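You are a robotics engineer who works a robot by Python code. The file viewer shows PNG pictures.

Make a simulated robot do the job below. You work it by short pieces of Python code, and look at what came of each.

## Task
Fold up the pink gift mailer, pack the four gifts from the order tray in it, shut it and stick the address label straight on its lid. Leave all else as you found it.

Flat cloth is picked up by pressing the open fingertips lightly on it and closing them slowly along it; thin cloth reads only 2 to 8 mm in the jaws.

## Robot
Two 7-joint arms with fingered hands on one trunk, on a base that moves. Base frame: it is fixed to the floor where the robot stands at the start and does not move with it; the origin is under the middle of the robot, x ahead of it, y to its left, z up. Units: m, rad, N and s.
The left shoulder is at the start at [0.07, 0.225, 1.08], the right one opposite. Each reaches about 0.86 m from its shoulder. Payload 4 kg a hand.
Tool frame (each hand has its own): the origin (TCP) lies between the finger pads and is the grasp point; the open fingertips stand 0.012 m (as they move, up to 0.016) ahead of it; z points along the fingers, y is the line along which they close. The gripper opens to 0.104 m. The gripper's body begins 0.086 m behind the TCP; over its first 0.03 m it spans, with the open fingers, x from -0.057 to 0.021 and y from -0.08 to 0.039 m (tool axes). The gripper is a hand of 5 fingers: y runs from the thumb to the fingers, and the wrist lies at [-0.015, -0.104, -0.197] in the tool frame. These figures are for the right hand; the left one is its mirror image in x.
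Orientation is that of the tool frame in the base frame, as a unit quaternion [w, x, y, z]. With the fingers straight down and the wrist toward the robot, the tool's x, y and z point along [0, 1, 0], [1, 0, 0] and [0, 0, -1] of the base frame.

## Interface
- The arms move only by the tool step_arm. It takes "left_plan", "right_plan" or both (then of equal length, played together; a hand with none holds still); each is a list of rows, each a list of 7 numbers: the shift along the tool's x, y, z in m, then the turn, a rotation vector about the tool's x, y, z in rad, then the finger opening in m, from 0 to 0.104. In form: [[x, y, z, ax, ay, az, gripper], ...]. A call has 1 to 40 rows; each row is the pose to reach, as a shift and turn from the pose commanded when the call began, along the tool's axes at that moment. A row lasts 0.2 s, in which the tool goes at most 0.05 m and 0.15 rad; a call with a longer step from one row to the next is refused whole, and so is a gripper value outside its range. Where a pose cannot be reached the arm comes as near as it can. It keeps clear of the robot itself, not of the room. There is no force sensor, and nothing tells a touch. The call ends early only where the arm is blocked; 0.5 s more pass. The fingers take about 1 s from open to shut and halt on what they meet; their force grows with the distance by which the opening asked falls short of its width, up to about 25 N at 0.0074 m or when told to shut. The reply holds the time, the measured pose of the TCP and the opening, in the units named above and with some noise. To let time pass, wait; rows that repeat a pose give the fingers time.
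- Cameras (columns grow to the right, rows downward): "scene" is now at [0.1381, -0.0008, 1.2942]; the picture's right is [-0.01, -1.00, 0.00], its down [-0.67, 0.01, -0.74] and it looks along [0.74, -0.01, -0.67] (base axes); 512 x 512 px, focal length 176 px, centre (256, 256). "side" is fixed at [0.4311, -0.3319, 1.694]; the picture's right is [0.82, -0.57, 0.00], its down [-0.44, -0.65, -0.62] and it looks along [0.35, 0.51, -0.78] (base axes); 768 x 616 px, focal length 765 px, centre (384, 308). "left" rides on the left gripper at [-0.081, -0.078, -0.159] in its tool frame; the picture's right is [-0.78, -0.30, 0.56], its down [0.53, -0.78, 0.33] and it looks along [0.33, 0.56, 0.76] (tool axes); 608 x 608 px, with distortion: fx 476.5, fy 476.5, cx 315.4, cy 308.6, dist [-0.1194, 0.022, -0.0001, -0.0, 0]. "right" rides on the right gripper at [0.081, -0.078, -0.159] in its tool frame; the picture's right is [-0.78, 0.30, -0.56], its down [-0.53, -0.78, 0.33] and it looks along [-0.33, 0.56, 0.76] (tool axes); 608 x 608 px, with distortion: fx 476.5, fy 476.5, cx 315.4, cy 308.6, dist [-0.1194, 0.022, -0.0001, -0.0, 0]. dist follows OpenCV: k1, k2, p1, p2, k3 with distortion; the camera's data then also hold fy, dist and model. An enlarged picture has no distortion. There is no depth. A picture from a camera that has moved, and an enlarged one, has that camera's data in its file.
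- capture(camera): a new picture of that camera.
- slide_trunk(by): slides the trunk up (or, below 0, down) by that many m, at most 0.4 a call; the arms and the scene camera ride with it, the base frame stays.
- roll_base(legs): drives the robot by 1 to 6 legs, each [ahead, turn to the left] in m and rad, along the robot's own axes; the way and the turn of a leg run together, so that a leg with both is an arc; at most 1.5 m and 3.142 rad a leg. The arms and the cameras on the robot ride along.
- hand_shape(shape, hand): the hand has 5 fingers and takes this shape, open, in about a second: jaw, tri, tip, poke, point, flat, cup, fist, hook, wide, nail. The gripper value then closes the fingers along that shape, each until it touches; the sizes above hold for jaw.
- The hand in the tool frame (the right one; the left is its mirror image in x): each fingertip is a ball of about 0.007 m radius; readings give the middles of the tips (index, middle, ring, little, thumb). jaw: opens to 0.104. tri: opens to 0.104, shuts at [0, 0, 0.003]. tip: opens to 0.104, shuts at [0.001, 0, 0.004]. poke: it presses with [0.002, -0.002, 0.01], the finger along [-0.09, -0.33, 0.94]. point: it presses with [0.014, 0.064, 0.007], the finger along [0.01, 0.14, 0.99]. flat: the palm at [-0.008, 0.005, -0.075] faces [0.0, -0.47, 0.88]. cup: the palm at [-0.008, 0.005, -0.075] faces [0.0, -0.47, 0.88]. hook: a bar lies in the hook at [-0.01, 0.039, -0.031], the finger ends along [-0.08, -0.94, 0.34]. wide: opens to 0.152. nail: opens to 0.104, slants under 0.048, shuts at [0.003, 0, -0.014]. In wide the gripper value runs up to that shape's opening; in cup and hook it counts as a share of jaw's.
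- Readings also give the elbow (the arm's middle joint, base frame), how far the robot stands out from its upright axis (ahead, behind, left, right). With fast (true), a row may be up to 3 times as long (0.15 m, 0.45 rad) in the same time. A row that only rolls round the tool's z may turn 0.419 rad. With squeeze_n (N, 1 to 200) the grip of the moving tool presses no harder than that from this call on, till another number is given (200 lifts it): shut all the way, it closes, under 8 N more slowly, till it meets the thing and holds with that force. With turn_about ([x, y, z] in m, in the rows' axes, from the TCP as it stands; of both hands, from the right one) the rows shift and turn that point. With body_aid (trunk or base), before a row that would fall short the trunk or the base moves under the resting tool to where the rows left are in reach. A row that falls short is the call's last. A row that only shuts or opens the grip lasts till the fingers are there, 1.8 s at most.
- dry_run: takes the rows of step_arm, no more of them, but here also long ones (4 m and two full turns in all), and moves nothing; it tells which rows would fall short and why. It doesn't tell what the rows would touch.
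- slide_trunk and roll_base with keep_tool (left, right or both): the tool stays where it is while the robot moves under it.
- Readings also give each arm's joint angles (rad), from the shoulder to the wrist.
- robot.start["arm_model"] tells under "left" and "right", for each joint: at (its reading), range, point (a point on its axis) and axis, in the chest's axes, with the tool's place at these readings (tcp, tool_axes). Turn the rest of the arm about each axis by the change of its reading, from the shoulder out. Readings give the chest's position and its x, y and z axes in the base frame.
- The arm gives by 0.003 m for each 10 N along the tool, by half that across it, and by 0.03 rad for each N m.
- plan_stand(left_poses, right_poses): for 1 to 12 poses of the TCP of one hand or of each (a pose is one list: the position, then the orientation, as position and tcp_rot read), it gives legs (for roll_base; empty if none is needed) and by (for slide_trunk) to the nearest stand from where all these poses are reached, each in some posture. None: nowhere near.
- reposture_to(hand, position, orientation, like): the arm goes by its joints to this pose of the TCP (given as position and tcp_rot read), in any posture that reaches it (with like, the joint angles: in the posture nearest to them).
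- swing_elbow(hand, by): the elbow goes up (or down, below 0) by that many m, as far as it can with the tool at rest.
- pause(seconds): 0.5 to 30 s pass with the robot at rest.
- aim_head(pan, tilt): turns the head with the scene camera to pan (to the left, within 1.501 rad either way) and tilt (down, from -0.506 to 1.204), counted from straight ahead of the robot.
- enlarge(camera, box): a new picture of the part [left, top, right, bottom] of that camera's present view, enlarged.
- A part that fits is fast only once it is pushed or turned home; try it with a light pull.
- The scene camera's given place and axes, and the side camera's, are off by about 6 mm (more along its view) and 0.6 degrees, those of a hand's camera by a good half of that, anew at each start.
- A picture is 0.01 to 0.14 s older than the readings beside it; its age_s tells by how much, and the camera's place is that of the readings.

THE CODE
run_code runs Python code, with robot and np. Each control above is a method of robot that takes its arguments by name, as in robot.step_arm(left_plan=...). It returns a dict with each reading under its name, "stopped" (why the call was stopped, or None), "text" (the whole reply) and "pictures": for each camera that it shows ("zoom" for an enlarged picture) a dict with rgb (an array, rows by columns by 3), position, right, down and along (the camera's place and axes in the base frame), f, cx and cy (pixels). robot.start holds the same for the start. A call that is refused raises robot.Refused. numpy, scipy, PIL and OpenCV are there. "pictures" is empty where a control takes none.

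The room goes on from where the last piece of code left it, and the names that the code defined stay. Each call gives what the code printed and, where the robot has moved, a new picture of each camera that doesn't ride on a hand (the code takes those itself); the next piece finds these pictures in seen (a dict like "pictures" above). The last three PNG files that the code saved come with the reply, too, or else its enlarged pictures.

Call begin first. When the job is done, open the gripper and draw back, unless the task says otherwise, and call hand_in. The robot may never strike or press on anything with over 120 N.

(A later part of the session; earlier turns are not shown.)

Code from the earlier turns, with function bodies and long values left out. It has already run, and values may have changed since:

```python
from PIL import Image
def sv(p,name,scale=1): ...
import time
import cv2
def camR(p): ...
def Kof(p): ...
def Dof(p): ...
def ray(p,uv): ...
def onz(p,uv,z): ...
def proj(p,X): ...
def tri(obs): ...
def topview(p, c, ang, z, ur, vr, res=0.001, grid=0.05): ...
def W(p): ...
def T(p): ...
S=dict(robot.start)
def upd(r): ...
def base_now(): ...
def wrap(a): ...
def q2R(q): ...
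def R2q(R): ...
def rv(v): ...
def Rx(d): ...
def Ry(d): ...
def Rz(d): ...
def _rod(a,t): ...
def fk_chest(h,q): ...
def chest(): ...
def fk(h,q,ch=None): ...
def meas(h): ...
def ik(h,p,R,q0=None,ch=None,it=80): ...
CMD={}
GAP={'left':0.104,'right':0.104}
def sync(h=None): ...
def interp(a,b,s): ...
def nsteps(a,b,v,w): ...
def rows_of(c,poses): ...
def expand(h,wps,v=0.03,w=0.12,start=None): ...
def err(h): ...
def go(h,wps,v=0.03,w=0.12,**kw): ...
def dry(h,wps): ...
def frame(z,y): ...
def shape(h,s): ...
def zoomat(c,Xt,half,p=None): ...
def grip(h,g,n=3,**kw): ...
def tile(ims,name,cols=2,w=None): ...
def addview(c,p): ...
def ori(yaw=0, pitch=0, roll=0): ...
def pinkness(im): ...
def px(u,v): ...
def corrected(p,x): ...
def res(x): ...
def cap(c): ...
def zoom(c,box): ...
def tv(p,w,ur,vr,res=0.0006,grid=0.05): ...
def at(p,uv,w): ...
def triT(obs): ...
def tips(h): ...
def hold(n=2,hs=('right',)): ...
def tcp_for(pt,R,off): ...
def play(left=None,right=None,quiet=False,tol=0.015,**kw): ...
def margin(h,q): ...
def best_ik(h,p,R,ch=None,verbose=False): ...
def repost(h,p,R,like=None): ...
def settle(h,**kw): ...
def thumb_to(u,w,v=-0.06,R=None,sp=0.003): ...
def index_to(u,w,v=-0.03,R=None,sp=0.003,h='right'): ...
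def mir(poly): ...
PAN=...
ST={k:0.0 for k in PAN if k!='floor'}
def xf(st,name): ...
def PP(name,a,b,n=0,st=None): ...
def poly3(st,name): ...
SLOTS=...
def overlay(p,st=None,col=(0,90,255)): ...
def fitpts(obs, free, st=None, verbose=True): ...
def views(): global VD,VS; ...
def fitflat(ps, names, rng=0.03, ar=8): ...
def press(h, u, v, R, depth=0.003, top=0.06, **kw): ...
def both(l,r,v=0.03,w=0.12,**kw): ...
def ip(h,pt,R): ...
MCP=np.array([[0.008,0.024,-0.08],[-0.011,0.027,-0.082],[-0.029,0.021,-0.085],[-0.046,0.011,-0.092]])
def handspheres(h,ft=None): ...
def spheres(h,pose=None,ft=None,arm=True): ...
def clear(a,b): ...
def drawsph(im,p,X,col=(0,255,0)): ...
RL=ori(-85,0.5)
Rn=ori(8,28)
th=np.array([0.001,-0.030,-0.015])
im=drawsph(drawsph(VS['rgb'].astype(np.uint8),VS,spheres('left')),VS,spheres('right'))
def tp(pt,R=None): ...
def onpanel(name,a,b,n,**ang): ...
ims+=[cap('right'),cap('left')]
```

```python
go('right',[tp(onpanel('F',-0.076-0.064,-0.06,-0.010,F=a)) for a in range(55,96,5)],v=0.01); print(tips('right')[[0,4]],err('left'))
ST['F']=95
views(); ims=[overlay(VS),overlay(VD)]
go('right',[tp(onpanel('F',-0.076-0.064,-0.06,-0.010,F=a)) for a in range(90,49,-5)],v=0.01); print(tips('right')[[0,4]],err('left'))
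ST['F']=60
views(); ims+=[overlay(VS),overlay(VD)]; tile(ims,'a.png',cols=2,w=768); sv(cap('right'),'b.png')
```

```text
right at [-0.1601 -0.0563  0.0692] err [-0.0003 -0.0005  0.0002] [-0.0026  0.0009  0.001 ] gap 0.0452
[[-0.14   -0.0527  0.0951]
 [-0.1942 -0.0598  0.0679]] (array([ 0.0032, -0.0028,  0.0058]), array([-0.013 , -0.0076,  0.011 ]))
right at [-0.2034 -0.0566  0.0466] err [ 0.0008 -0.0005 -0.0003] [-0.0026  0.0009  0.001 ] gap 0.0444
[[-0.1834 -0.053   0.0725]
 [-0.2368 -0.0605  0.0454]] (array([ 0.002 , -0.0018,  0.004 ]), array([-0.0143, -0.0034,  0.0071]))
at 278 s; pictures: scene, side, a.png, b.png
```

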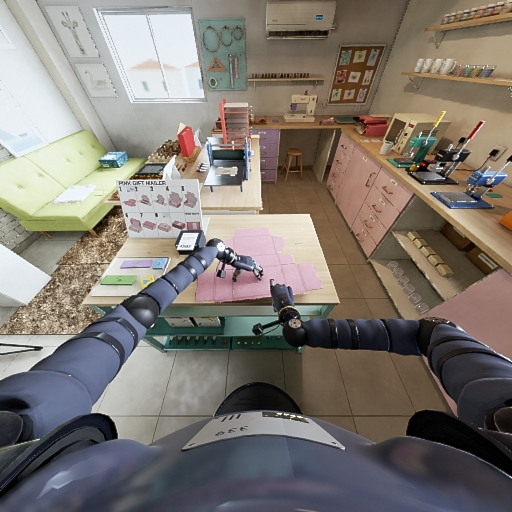

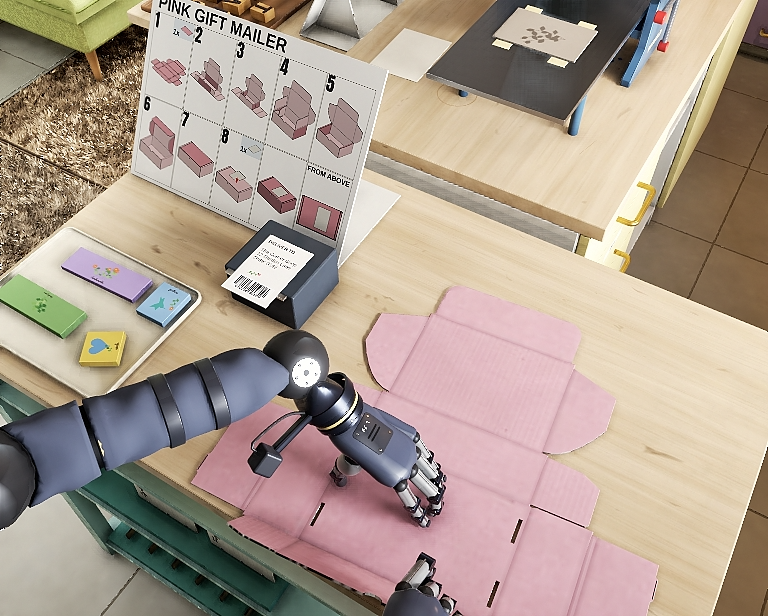

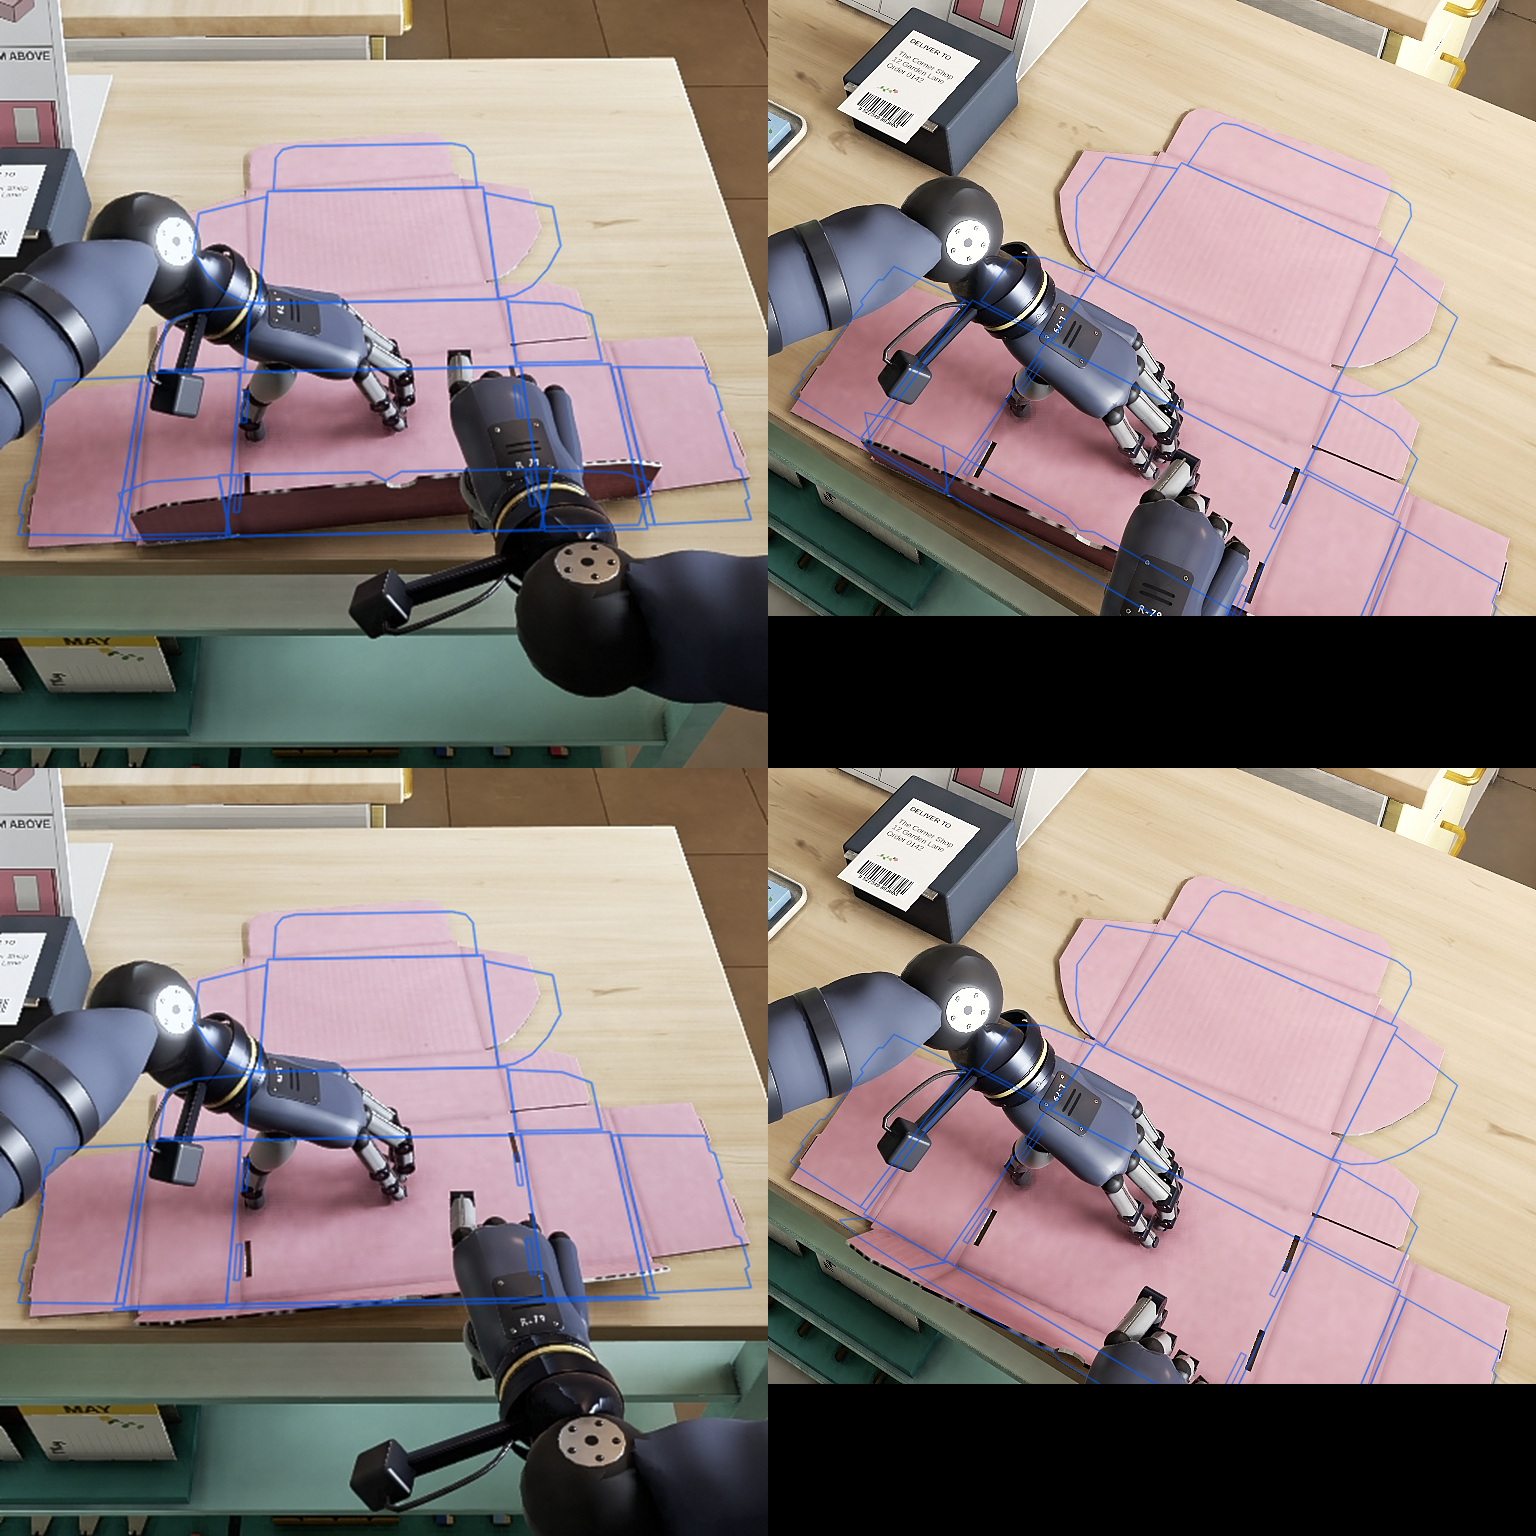

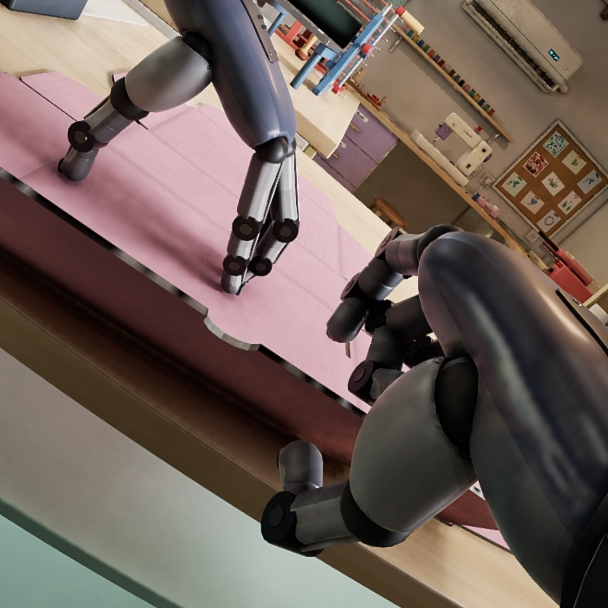

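```python
from scipy.ndimage import map_coordinates
from scipy.optimize import minimize
def gradims(p,sig):
    key='g%.1f'%sig
    if key not in p:
        f=np.log(np.asarray(p['rgb']).astype(np.float32)+20)
        f=np.dstack([f.mean(2),3*(f[...,2]-f[...,1]),2*(f[...,0]-f[...,1])])
        f=cv2.GaussianBlur(f,(0,0),sig); p[key]=(cv2.Sobel(f,cv2.CV_32F,1,0)/8*sig,cv2.Sobel(f,cv2.CV_32F,0,1)/8*sig)
    return p[key]
def desc(n):
    o=[n]
    for k in PAN:
        if PAN[k][0]==n: o+=desc(k)
    return o
_ED={}
def edges(n):
    if n not in _ED:
        P_=np.array(PAN[n][3]);A=[];D=[]
        polys=[P_]+([np.array(s) for s in SLOTS] if n=='floor' else [])
        for P_ in polys:
            for i in range(len(P_)):
                a,b=P_[i],P_[(i+1)%len(P_)];L=np.linalg.norm(b-a)
                if L<0.012: continue
                k=max(2,int(L/0.005))
                for s in (np.arange(k)+.5)/k: A.append(a+(b-a)*s);D.append((b-a)/L)
        _ED[n]=(np.c_[A,np.zeros(len(A))],np.c_[D,np.zeros(len(A))])
    return _ED[n]
def visible(p,X,st,occ):
    o=T(p['position']);d=X-o;L=np.linalg.norm(d,axis=1);dn=d/L[:,None];vis=np.ones(len(X),bool)
    if occ is not None:
        c=occ[:,:3]-o;t=dn@c.T;dist2=(c**2).sum(1)[None]-t**2
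        vis&=~((dist2<(occ[:,3]+0.003)[None]**2)&(t<L[:,None])&(t>0.04)).any(1)
    for n in PAN:
        R,t0=xf(st,n);oo=R.T@(o-t0);dd=d@R
        with np.errstate(all='ignore'): s=-oo[2]/dd[:,2]
        q=oo+dd*s[:,None];m=(s>0)&(s*L<L-0.008)&vis
        cnt=(np.array(PAN[n][3])*1000).astype(np.float32)
        for i in np.nonzero(m)[0]:
            if cv2.pointPolygonTest(cnt,(float(q[i,0]*1000),float(q[i,1]*1000)),False)>0: vis[i]=False
    return vis
def escore(ps,st,names,sig,vis=None):
    X=[];D=[]
    for n in names:
        R,t=xf(st,n);A,d=edges(n);X.append(A@R.T+t);D.append(d@R.T)
    X=np.vstack(X);D=np.vstack(D)
    if vis is None: return X
    tot=0
    for p,v in zip(ps,vis):
        if not v.any(): continue
        uv=proj(p,W(np.vstack([X[v],X[v]+0.001*D[v]])))-0.5;k=v.sum();a=uv[:k];t=uv[k:]-a;t/=np.linalg.norm(t,axis=1)[:,None]+1e-9
        gx,gy=gradims(p,sig);g=0
        for c in range(3):
            g=g+(map_coordinates(gx[...,c],[a[:,1],a[:,0]],order=1)*t[:,1]-map_coordinates(gy[...,c],[a[:,1],a[:,0]],order=1)*t[:,0])**2
        tot+=np.tanh(np.sqrt(g)/0.12).sum()
    return tot
def occl(): return np.vstack([spheres('left'),spheres('right')])
def getvis(ps,st,names,occ):
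    X=escore(ps,st,names,1); out=[]
    for p in ps:
        v=visible(p,X,st,occ); z=(W(X)-p['position'])@np.array(p['along']); v&=z/np.linalg.norm(W(X)-p['position'],axis=1)>0.55; out.append(v)
    return out
def scan(ps,name,lo,hi,names=None,step=1.5,show=True):
    names=names or [name];occ=occl();A=np.arange(lo,hi+.01,step);sc=[]
    for i,a in enumerate(A):
        s=dict(ST);s[name]=a
        if i%6==0: vis=getvis(ps,s,names,occ)
        sc.append(escore(ps,s,names,2.0,vis))
    sc=np.array(sc);i=sc.argmax();ST[name]=float(A[i])
    if show: print(name,A[i],'score',round(sc[i],1),'median',round(np.median(sc),1))
def refine(ps,free,names=None,sigs=(3.0,1.5)):
    names=names or [n for n in PAN if n[0]!='r'];occ=occl()
    sc=np.array([0.001 if k in('u','v') else (0.4 if k=='yaw' else 1.0) for k in free])
    for sig in sigs:
        vis=getvis(ps,ST,names,occ);x0=np.array([ST[k] for k in free])
        def f(x):
            s=dict(ST);s.update(zip(free,x0+x*sc));return -escore(ps,s,names,sig,vis)+0.002*(x**2).sum()
        r=minimize(f,np.zeros(len(free)),method='L-BFGS-B',options=dict(eps=0.05,maxiter=30))
        ST.update(zip(free,[float(a) for a in x0+r.x*sc]))
    print({k:round(ST[k],4 if k in('u','v') else 1) for k in free})
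def show(ps,name='a.png',w=768,cols=2): tile([overlay(p) for p in ps],name,cols=cols,w=w)
ST.update(u=-0.10,v=0.002,yaw=5)
fitflat([VS,VD],['B','lid','tuck','fL','fR','eBL','eBR','SR','iR','iL'],rng=0.01,ar=2)
pR=cap('right')
t0=time.time();scan([VS,VD,pR],'F',40,80,['F','eFL','eFR']);refine([VS,VD,pR],['u','v','yaw','F']);print(time.time()-t0)
show([VS,VD,pR])
```

```text
pose -0.1002 -0.0016 5.55 score 1.14
F 53.5 score 226.2 median 130.1
{'u': -0.0988, 'v': -0.0011, 'yaw': 5.6, 'F': 52.1}
2.9140076637268066
at 280 s; pictures: a.png
```

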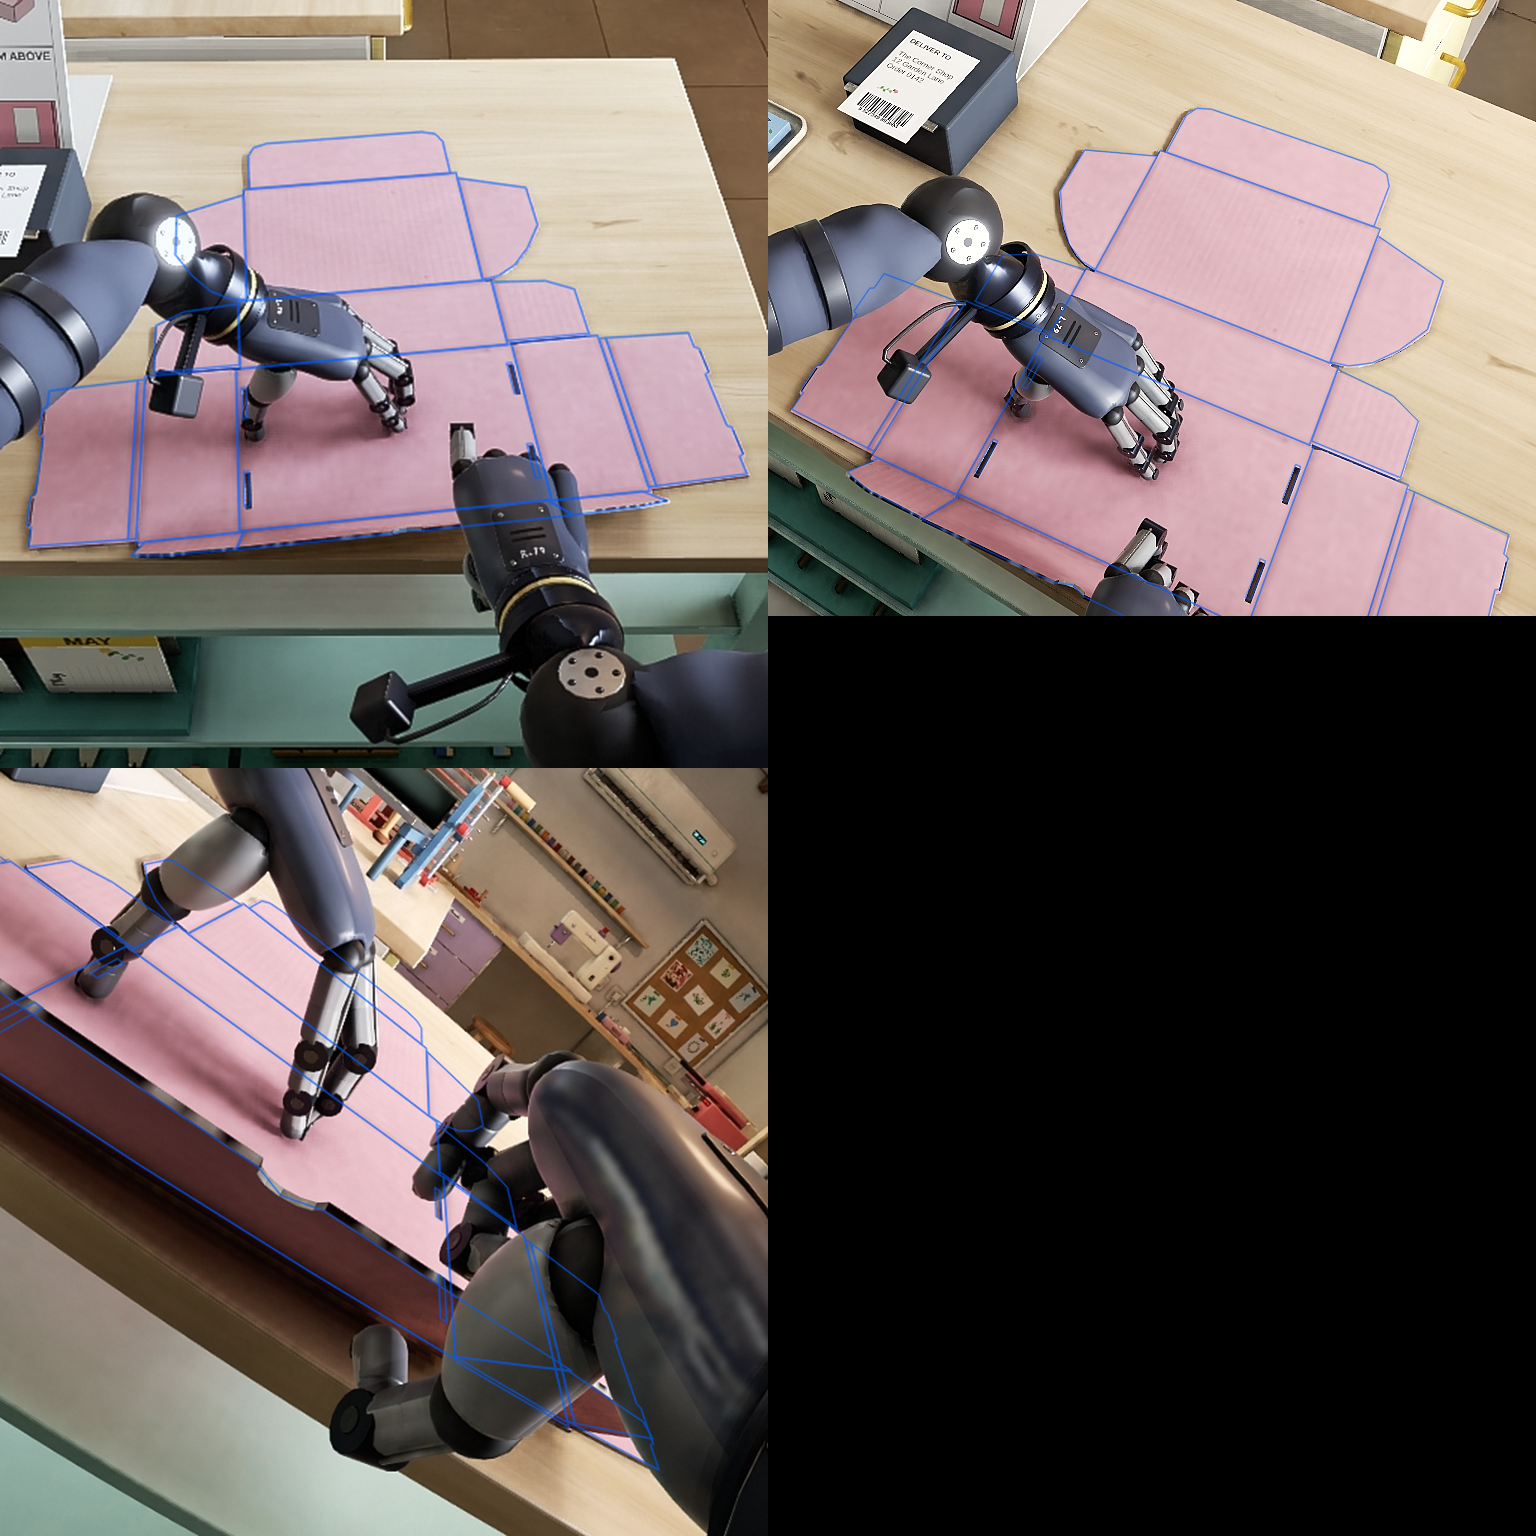

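```python
go('right',[(CMD['right'][0]+[-0.03,0,0.045],None),([-0.2,-0.3,0.16],ori(40,20))],v=0.03,quiet=True)
go('left',[(CMD['left'][0]+[0,0,0.04],None),([-0.1,0.1,0.17],ori(-40,15))],v=0.03,quiet=True)
shape('right','flat'); print(S['right_fingertips'],S['right_finger_gap'])
FLATR=np.array(S['right_fingertips'])
def chest_at(u,v,w,yaw=0): return np.array([u,v,w]),Rz(yaw)
Rf=ori(62,12)
fl=PP('fR',0.245,-0.172+0.028);print(fl, PP('F',-0.131,0.045))
for cu,cw in((-0.6,0.37),(-0.56,0.37),(-0.56,0.42),(-0.6,0.3)):
    ch=chest_at(cu,0.0,cw)
    out=[]
    for h,p,R in(('right',tcp_for([fl[0],fl[1],0.012],Rf,FLATR[0]),Rf),('right',tcp_for(onpanel('fR',0.245,-0.144,-0.01,B=115),Rf,FLATR[0]),Rf),('left',PP('F',-0.131,0.045),ori(5.6,38)),('left',onpanel('F',-0.131,0.045,0,F=34),ori(5.6,56)),('left',np.array([-0.1,0.0,0.012]),ori(-20,0))):
        b=best_ik(h,p,R,ch); out.append(None if b is None else (round(b[0],1),round(float(margin(h,b[1]).min()),2)))
    print(cu,cw,out)
```

```text
[[0.0107, 0.0941, -0.0225], [-0.0101, 0.0991, -0.0131], [-0.032, 0.0892, -0.0147], [-0.056, 0.0678, -0.0287], [0.0493, 0.0509, -0.0453]] 0.0961
[ 0.159  -0.1206  0.0035] [-0.2125  0.0331  0.0469]
-0.6 0.37 [None, (np.float64(5.5), 0.61), (np.float64(11.4), 0.31), (np.float64(10.6), 0.51), (np.float64(7.4), 0.63)]
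-0.56 0.37 [(np.float64(6.2), 0.63), (np.float64(5.9), 0.47), (np.float64(11.7), 0.27), (np.float64(10.8), 0.49), (np.float64(8.1), 0.52)]
-0.56 0.42 [(np.float64(7.9), 0.28), (np.float64(5.7), 0.52), (np.float64(9.6), 0.41), (np.float64(9.4), 0.66), (np.float64(7.0), 0.61)]
-0.6 0.3 [(np.float64(7.2), 0.39), (np.float64(5.7), 0.58), (np.float64(15.7), 0.15), (np.float64(12.9), 0.31), (np.float64(8.8), 0.48)]
at 291 s; pictures: scene, side
```

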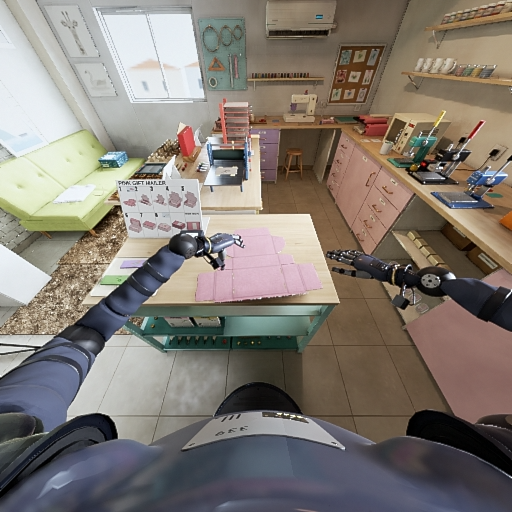

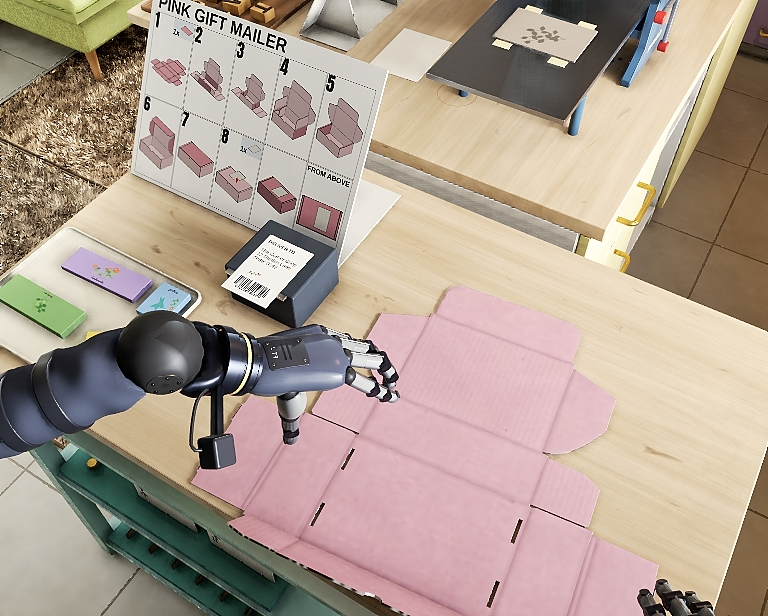

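```python
upd(robot.roll_base(legs=[[0.105,0]])); upd(robot.slide_trunk(by=-0.07)); sync(); print(base_now(),chest()[0],CMD['left'][0],CMD['right'][0])
def wallframe(name,st=None,flip=False):
    # tool z runs down the panel toward its hinge; fingers on the inner (top) face, thumb outside
    R,t=xf(st or ST,name);hd=np.array([*PAN[name][2],0.]); return frame(-(R@hd),(-1 if flip else 1)*(R@np.array([0,0,1.])))
Rw=wallframe('F');pw=PP('F',-0.131,0.04,-0.0015)
print(dry('left',[(pw-Rw[:,2]*0.06,Rw,0.05),(pw,Rw)])[:100])
go('left',[(pw-Rw[:,2]*0.05+[0,0,0.03],Rw,0.05)],v=0.03,quiet=True); go('left',[(pw-Rw[:,2]*0.04,Rw)],quiet=True); settle('left')
go('left',[(pw,Rw)],v=0.012)
grip('left',0.0,n=4,squeeze_n=12); print(S['left_finger_gap'],S['left_fingertips'],err('left'))
views(); pL=cap('left'); show([VS,VD,pL])
```

```text
(np.float64(-0.5748565182558656), np.float64(0.007241092372264641), np.float64(-0.0026056667386107346)) [-0.5752  0.0058  0.3972] [0.0061 0.0965 0.0989] [-0.0935 -0.301   0.092 ]
left hand would fall short: row 4, 5 (row 4: the arm would meet the robot's body; short by 0.058 m a
NOTE: ["left hand out of reach, approached as far as the arm can: row 8 (row 8: the arm would meet the robot's body; short by 0.028 m and 0.105 rad)"]
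left at [-0.1886  0.0404  0.1125] err [ 0.0551  0.0154 -0.0029] [ 0.0313  0.0842 -0.1759] [-0.019, 0.319, -1.028, 2.403, -0.836, -1.36, 0.848]
Traceback (most recent call last):
  File "code38", line 8, in <module>
    go('left',[(pw-Rw[:,2]*0.05+[0,0,0.03],Rw,0.05)],v=0.03,quiet=True); go('left',[(pw-Rw[:,2]*0.04,Rw)],quiet=True); settle('left')
    ~~^^^^^^^^^^^^^^^^^^^^^^^^^^^^^^^^^^^^^^^^^^^^^^^^^^^^^^^^^^^^^^^^^
  File "code10", line 91, in go
    def go(h,wps,v=0.03,w=0.12,**kw): return play(**{h:expand(h,wps,v,w)},**kw)
                                             ~~~~^^^^^^^^^^^^^^^^^^^^^^^^^^^^^^
  File "code17", line 24, in play
    raise RuntimeError('stopped or short')
RuntimeError: stopped or short
at 296 s; pictures: scene, side
```

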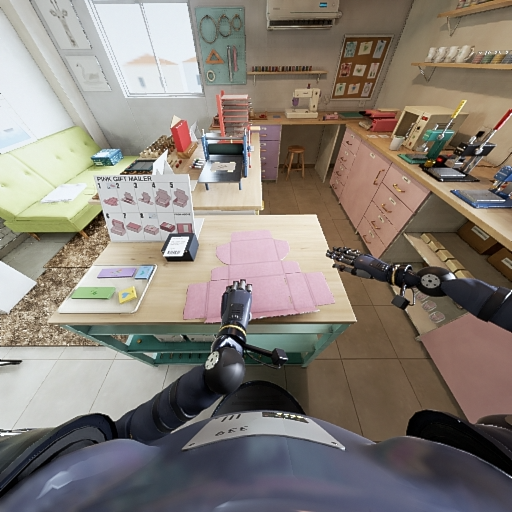

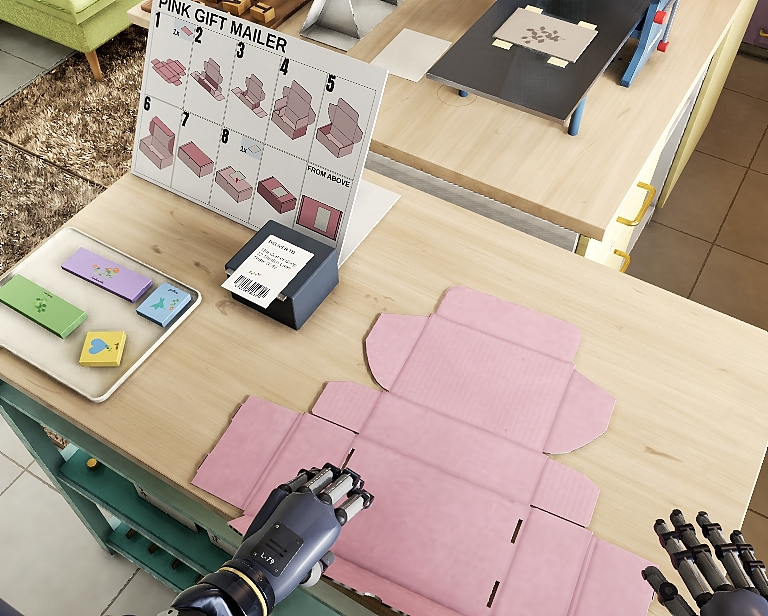

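```python
_play=play
def play(left=None,right=None,check=True,**kw):
    if check:
        pl={k:list(v) for k,v in(('left',left),('right',right)) if v}
        n=max(len(v) for v in pl.values())
        if n>3:
            for k in pl: pl[k]+= [pl[k][-1]]*(n-len(pl[k]))
            idx=[int(i) for i in np.linspace(0,n-1,min(n,40))]
            try: t=robot.dry_run(**{k+'_plan':rows_of(CMD[k],[pl[k][i] for i in idx]) for k in pl})['text']
            except robot.Refused as e: t='every (refused: %s)'%e; print(t)
            if not t.startswith('every'):
                print(t.split('\n')[0]); raise RuntimeError('dry run falls short; nothing moved')
    return _play(left=left,right=right,**kw)
go('left',[([-0.13,0.13,0.16],ori(-15,15),0.05)],v=0.03)
upd(robot.roll_base(legs=[[0,0.26],[-0.07,0]])); sync(); print(base_now(),chest()[0],CMD['left'][0],CMD['right'][0])
upd(robot.aim_head(pan=-0.2,tilt=0.85))
Rw=ori(ST['yaw'],28)
print(dry('left',[(pw-Rw[:,2]*0.06,Rw,0.05),(pw,Rw),(onpanel('F',-0.131,0.04,0,F=32),ori(ST['yaw'],48))])[:300])
Rf=ori(66,12)
print(dry('right',[(tcp_for([0.15,-0.2,0.05],Rf,FLATR[0]),Rf),(tcp_for([0.15,-0.13,0.012],Rf,FLATR[0]),Rf),(tcp_for([0.1,-0.13,0.12],Rf,FLATR[0]),Rf),(tcp_for([-0.08,-0.14,0.16],Rf,FLATR[0]),Rf)])[:300])
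```

```text
left hand would fall short: row 3 (row 3: joint 4 at its end (1 is at the shoulder); short by 0.029 m and 0.087 rad; another posture of the arm reaches the last pose; with body_aid the robot looks for a place from which the rows are in reach)
Traceback (most recent call last):
  File "code39", line 15, in <module>
    go('left',[([-0.13,0.13,0.16],ori(-15,15),0.05)],v=0.03)
    ~~^^^^^^^^^^^^^^^^^^^^^^^^^^^^^^^^^^^^^^^^^^^^^^^^^^^^^^
  File "code10", line 91, in go
    def go(h,wps,v=0.03,w=0.12,**kw): return play(**{h:expand(h,wps,v,w)},**kw)
                                             ~~~~^^^^^^^^^^^^^^^^^^^^^^^^^^^^^^
  File "code39", line 13, in play
    print(t.split('\n')[0]); raise RuntimeError('dry run falls short; nothing moved')
                             ^^^^^^^^^^^^^^^^^^^^^^^^^^^^^^^^^^^^^^^^^^^^^^^^^^^^^^^^
RuntimeError: dry run falls short; nothing moved
at 296 s; pictures: scene, side
```

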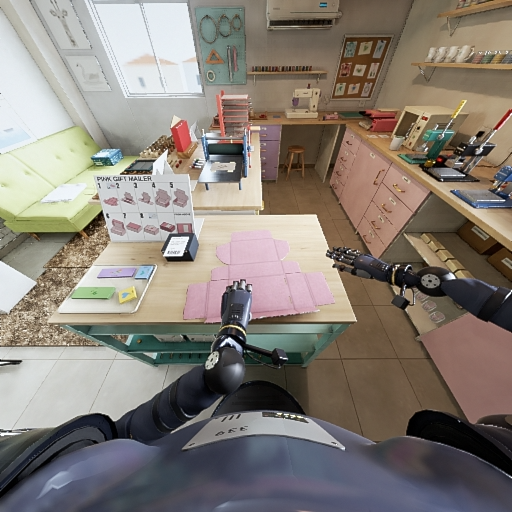

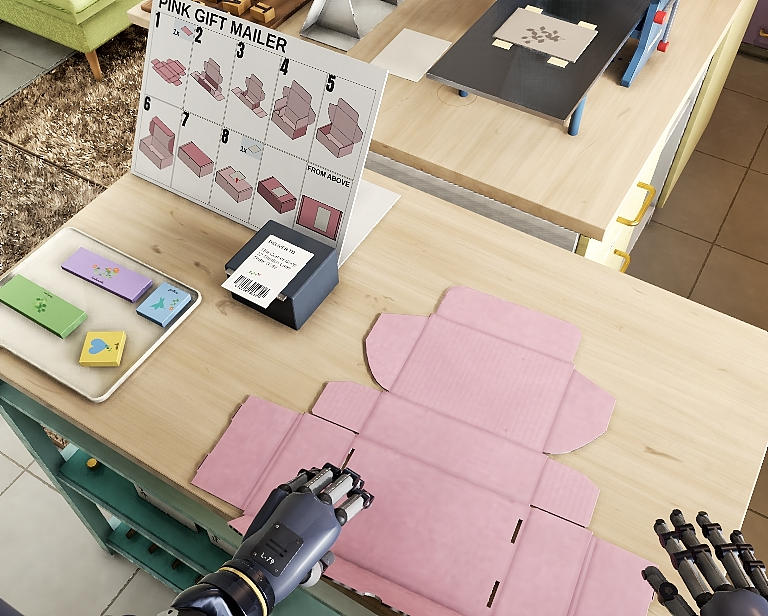

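```python
print(spheres('left')[:,2].min(),spheres('right')[:,2].min())
upd(robot.roll_base(legs=[[0,0.26],[-0.07,0]])); sync(); print(base_now(),chest()[0],CMD['left'][0],CMD['right'][0])
upd(robot.aim_head(pan=-0.2,tilt=0.85))
Rw=ori(ST['yaw'],28)
print(dry('left',[([-0.17,0.06,0.12],Rw,0.05),(pw-Rw[:,2]*0.06,Rw,0.05),(pw,Rw),(onpanel('F',-0.131,0.04,0,F=32),ori(ST['yaw'],48))])[:300])
Rf=ori(66,12)
print(dry('right',[(tcp_for([0.15,-0.2,0.05],Rf,FLATR[0]),Rf),(tcp_for([0.15,-0.13,0.012],Rf,FLATR[0]),Rf),(tcp_for([0.1,-0.13,0.12],Rf,FLATR[0]),Rf),(tcp_for([-0.08,-0.14,0.16],Rf,FLATR[0]),Rf)])[:300])
```

```text
0.07925862352214402 0.13963475268266434
(np.float64(-0.6377728799227385), np.float64(-0.011450922891030578), np.float64(0.25539433326138933)) [-0.639  -0.011   0.3979] [-0.2742  0.1202  0.1123] [-0.0951 -0.1856  0.0889]
every row is in reach
left fingertips at the last pose, as now bent (base frame): [[0.576, -0.067, 0.876], [0.568, -0.052, 0.876], [0.557, -0.04, 0.879], [0.543, -0.03, 0.888], [0.532, -0.086, 0.824]]
right hand would fall short: row 4, 5 (row 4: the arm is stretched; short by 0.022 m and 0.017 rad; another posture of the arm reaches the last pose; with body_aid the robot looks for a place from which the rows are in reach)
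right fingertips at the last pose, as now bent (base frame): [[0.748, -0.1
at 300 s; pictures: scene, side
```

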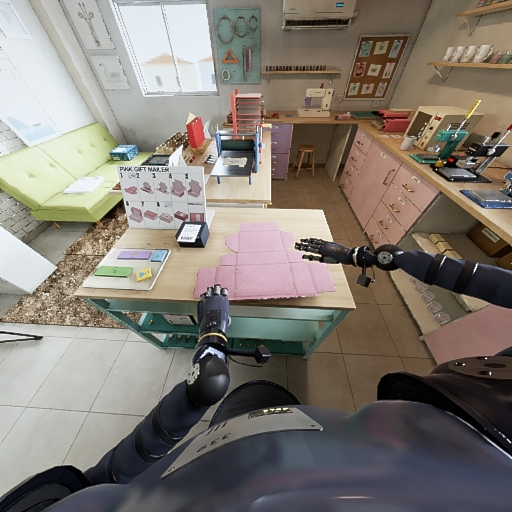

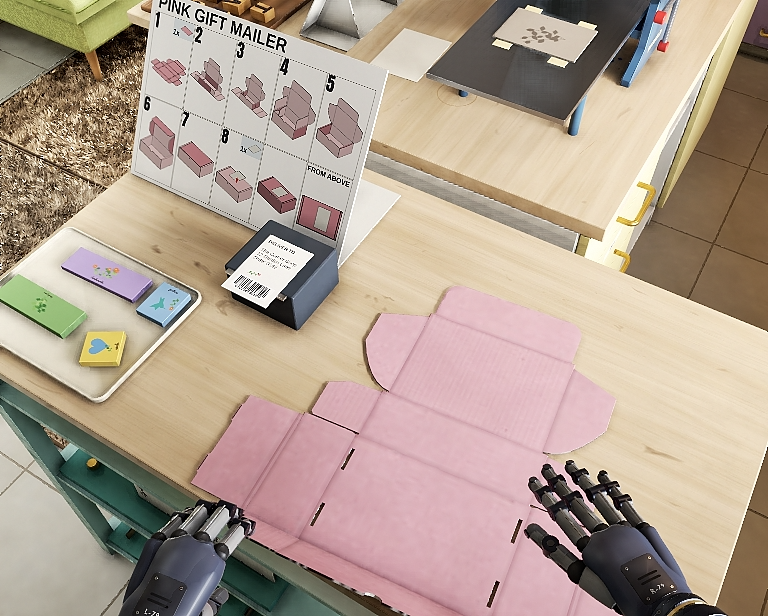

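```python
Rwall=wallframe('F')
go('left',[(pw-Rwall[:,2]*0.05+[0,0,0.03],Rw,0.05)],v=0.03,quiet=True); go('left',[(pw-Rwall[:,2]*0.04,Rw)],quiet=True); settle('left')
go('left',[(pw,Rw)],v=0.012)
grip('left',0.0,n=4,squeeze_n=12); print(S['left_finger_gap'],S['left_fingertips'],err('left'))
views(); pL=cap('left'); refine([VS,VD,pL],['u','v','yaw','F']); show([VS,VD,pL])
```

```text
left at [-0.2366  0.0238  0.0774] err [ 0.001  -0.0018 -0.0001] [-0.0025  0.004  -0.0036] gap 0.0501
left at [-0.2116  0.0265  0.0471] err [ 0.0016 -0.0015  0.0011] [-0.0025  0.004  -0.0036] gap 0.0501
0.0 [[-0.0058, 0.0047, 0.004], [0.0102, 0.0035, 0.0045], [0.0271, 0.0033, 0.001], [0.0424, 0.0028, -0.0115], [-0.0003, -0.0088, 0.0029]] (array([ 0.0014, -0.0032, -0.0004]), array([-0.0007,  0.0024, -0.006 ]))
{'u': -0.0993, 'v': -0.001, 'yaw': 6.1, 'F': 49.6}
at 307 s; pictures: scene, side, a.png
```

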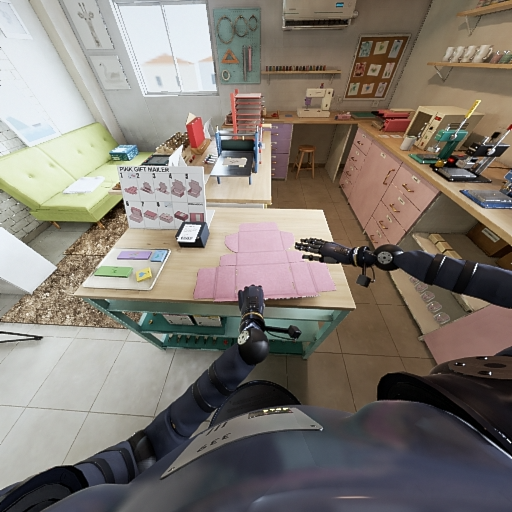

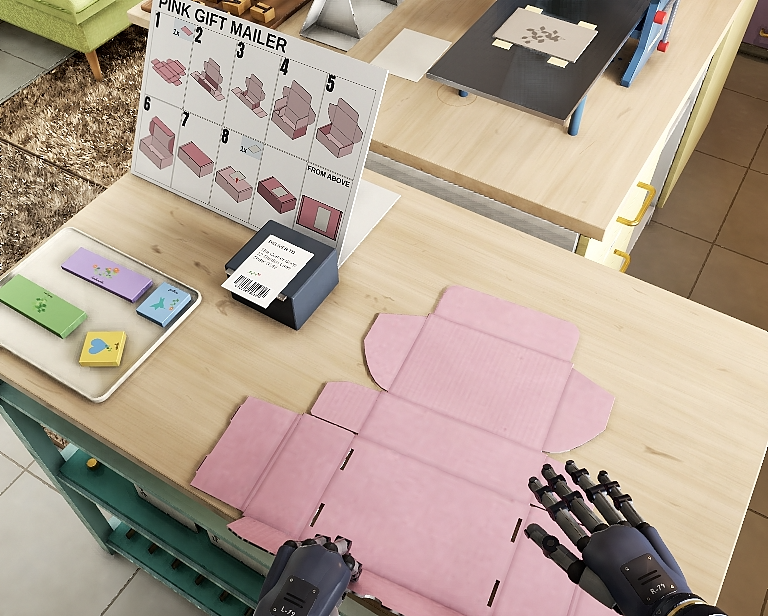

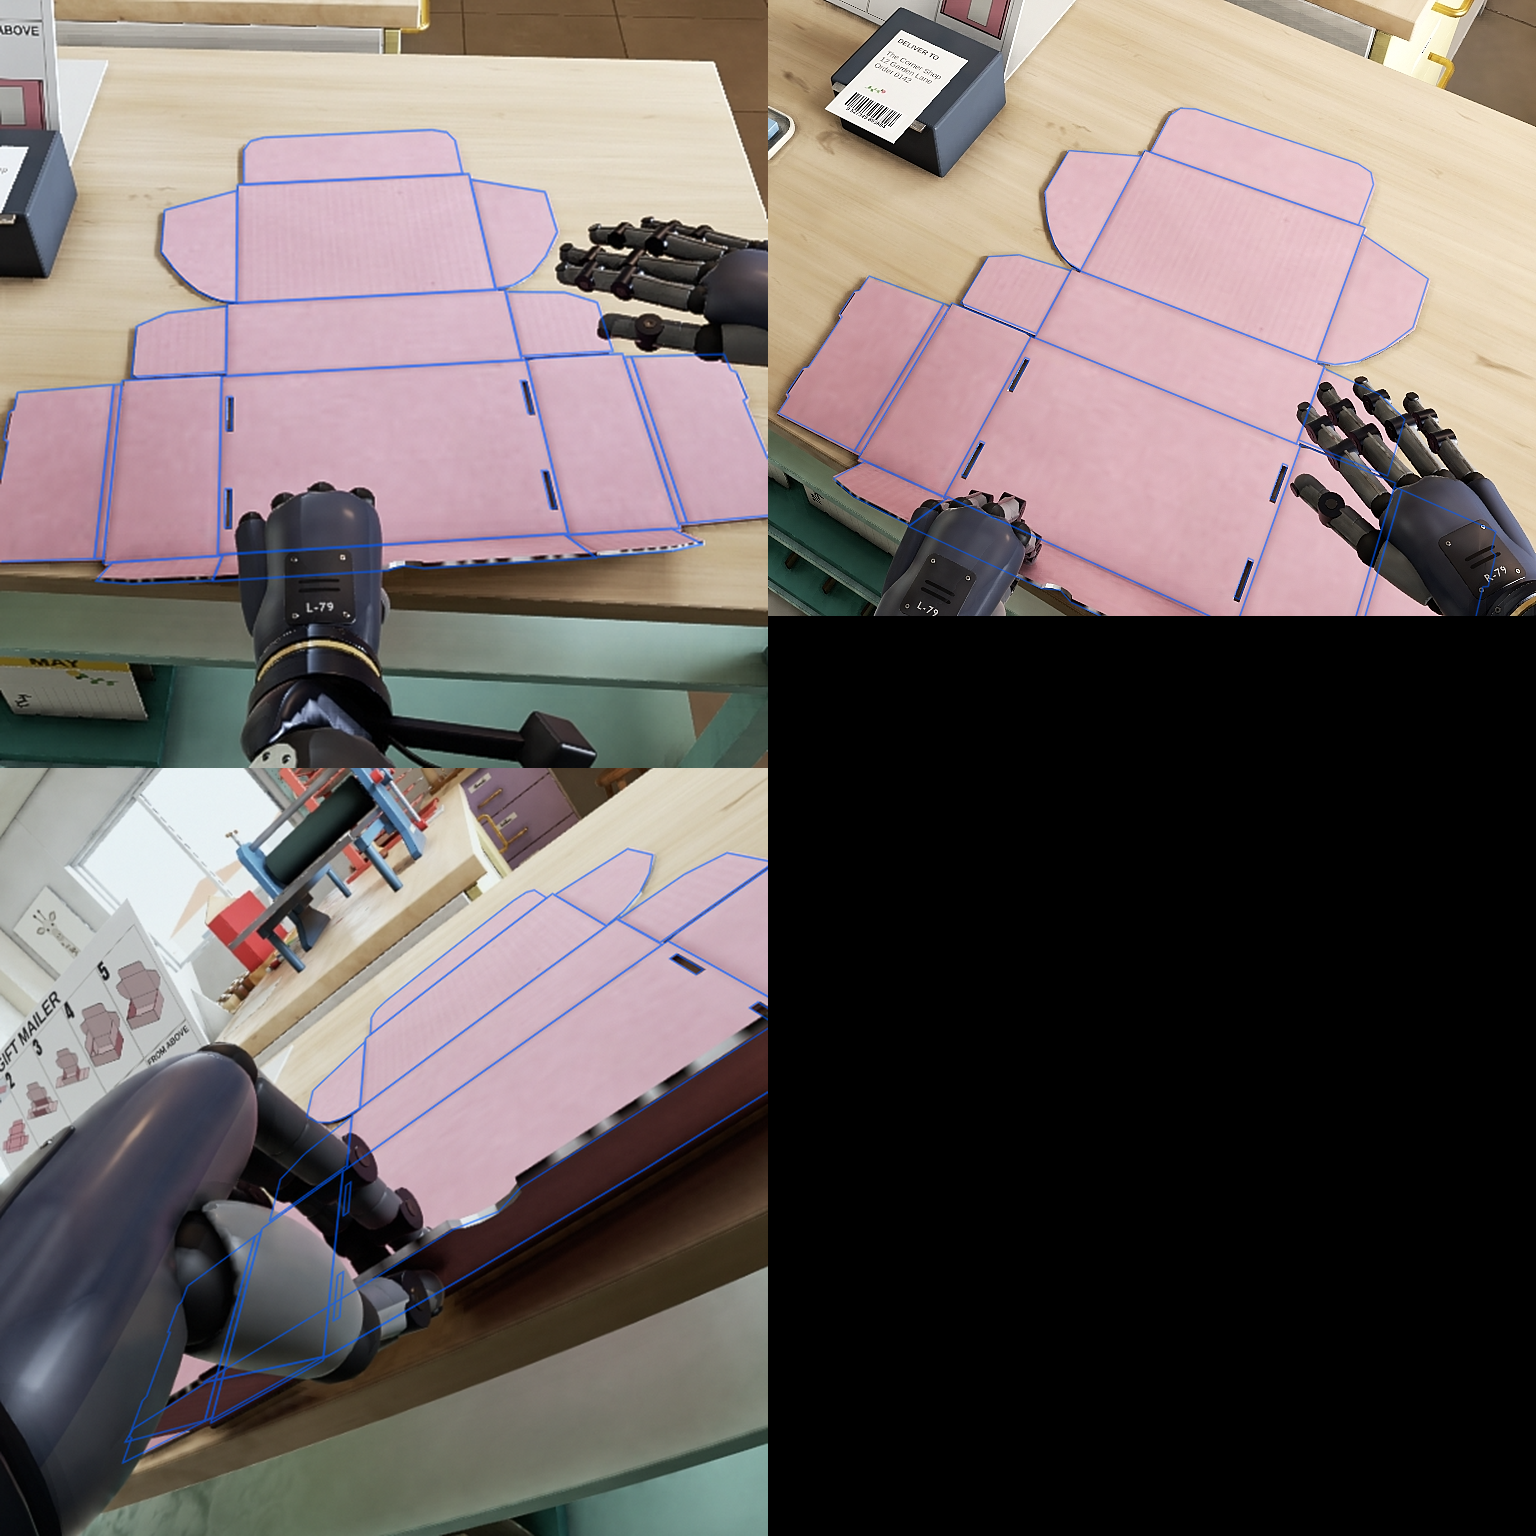

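```python
def carry(h,new,**kw):
    # move the pinching hand as the blank's pose goes from ST to new (u,v,yaw)
    s=dict(ST);s.update(new);R0,t0=xf(ST,'floor');R1,t1=xf(s,'floor');D=R1@R0.T
    go(h,[(t1+D@(CMD[h][0]-t0),D@CMD[h][1])],**kw); ST.update(new)
carry('left',dict(u=-0.107,v=0.0,yaw=0.0),v=0.008,w=0.03)
views(); fitflat([VS,VD],['B','lid','tuck','fL','fR','eBL','eBR','SR','iR','iL'],rng=0.015,ar=4)
Rf=ori(58,12)
def fp(pt,R=None):
    R=Rf if R is None else R
    return (tcp_for(pt,R,FLATR[0]),R)
f0=PP('fR',0.235,-0.172-0.028); print(f0)
X=spheres('right',fp([f0[0],f0[1],0.016])); print((X[:,2]-X[:,3]).min(), (fp([f0[0],f0[1],0.016])[0]+FLATR@Rf.T))
go('right',[fp([f0[0],f0[1],0.06])],v=0.03,quiet=True); settle('right',quiet=True); go('right',[fp([f0[0],f0[1],0.018])],v=0.015)
hp=PP('floor',-0.076,0.04,-0.003); base_l=CMD['left']
def tipped(a):
    D=Rz(ST['yaw'])@Ry(-a)@Rz(-ST['yaw']); return (hp+D@(base_l[0]-hp),D@base_l[1])
go('left',[tipped(a) for a in range(2,15,2)],w=0.035)
views(); show([VS,VD,cap('right'),cap('left')])
```

```text
left at [-0.2164  0.0399  0.0467] err [ 0.0007 -0.001   0.0007] [ 0.0005 -0.0003 -0.0027] gap 0.0
pose -0.1062 0.0081 3.85 score 1.16
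[ 0.1417 -0.1756  0.0035]
0.003674495310093228 [[ 0.1417 -0.1756  0.016 ]
 [ 0.163  -0.1809  0.0078]
 [ 0.1762 -0.201   0.0074]
 [ 0.1839 -0.2339  0.0166]
 [ 0.0841 -0.195   0.0293]]
right at [ 0.1056 -0.258  -0.0254] err [ 0.0011 -0.0026 -0.0018] [ 0.0019 -0.0037 -0.0002] gap 0.0
left at [-0.2273  0.0396  0.0385] err [-0.0002 -0.0006  0.0017] [-0.0007  0.006  -0.0051] gap 0.0
at 316 s; pictures: scene, side, a.png
```

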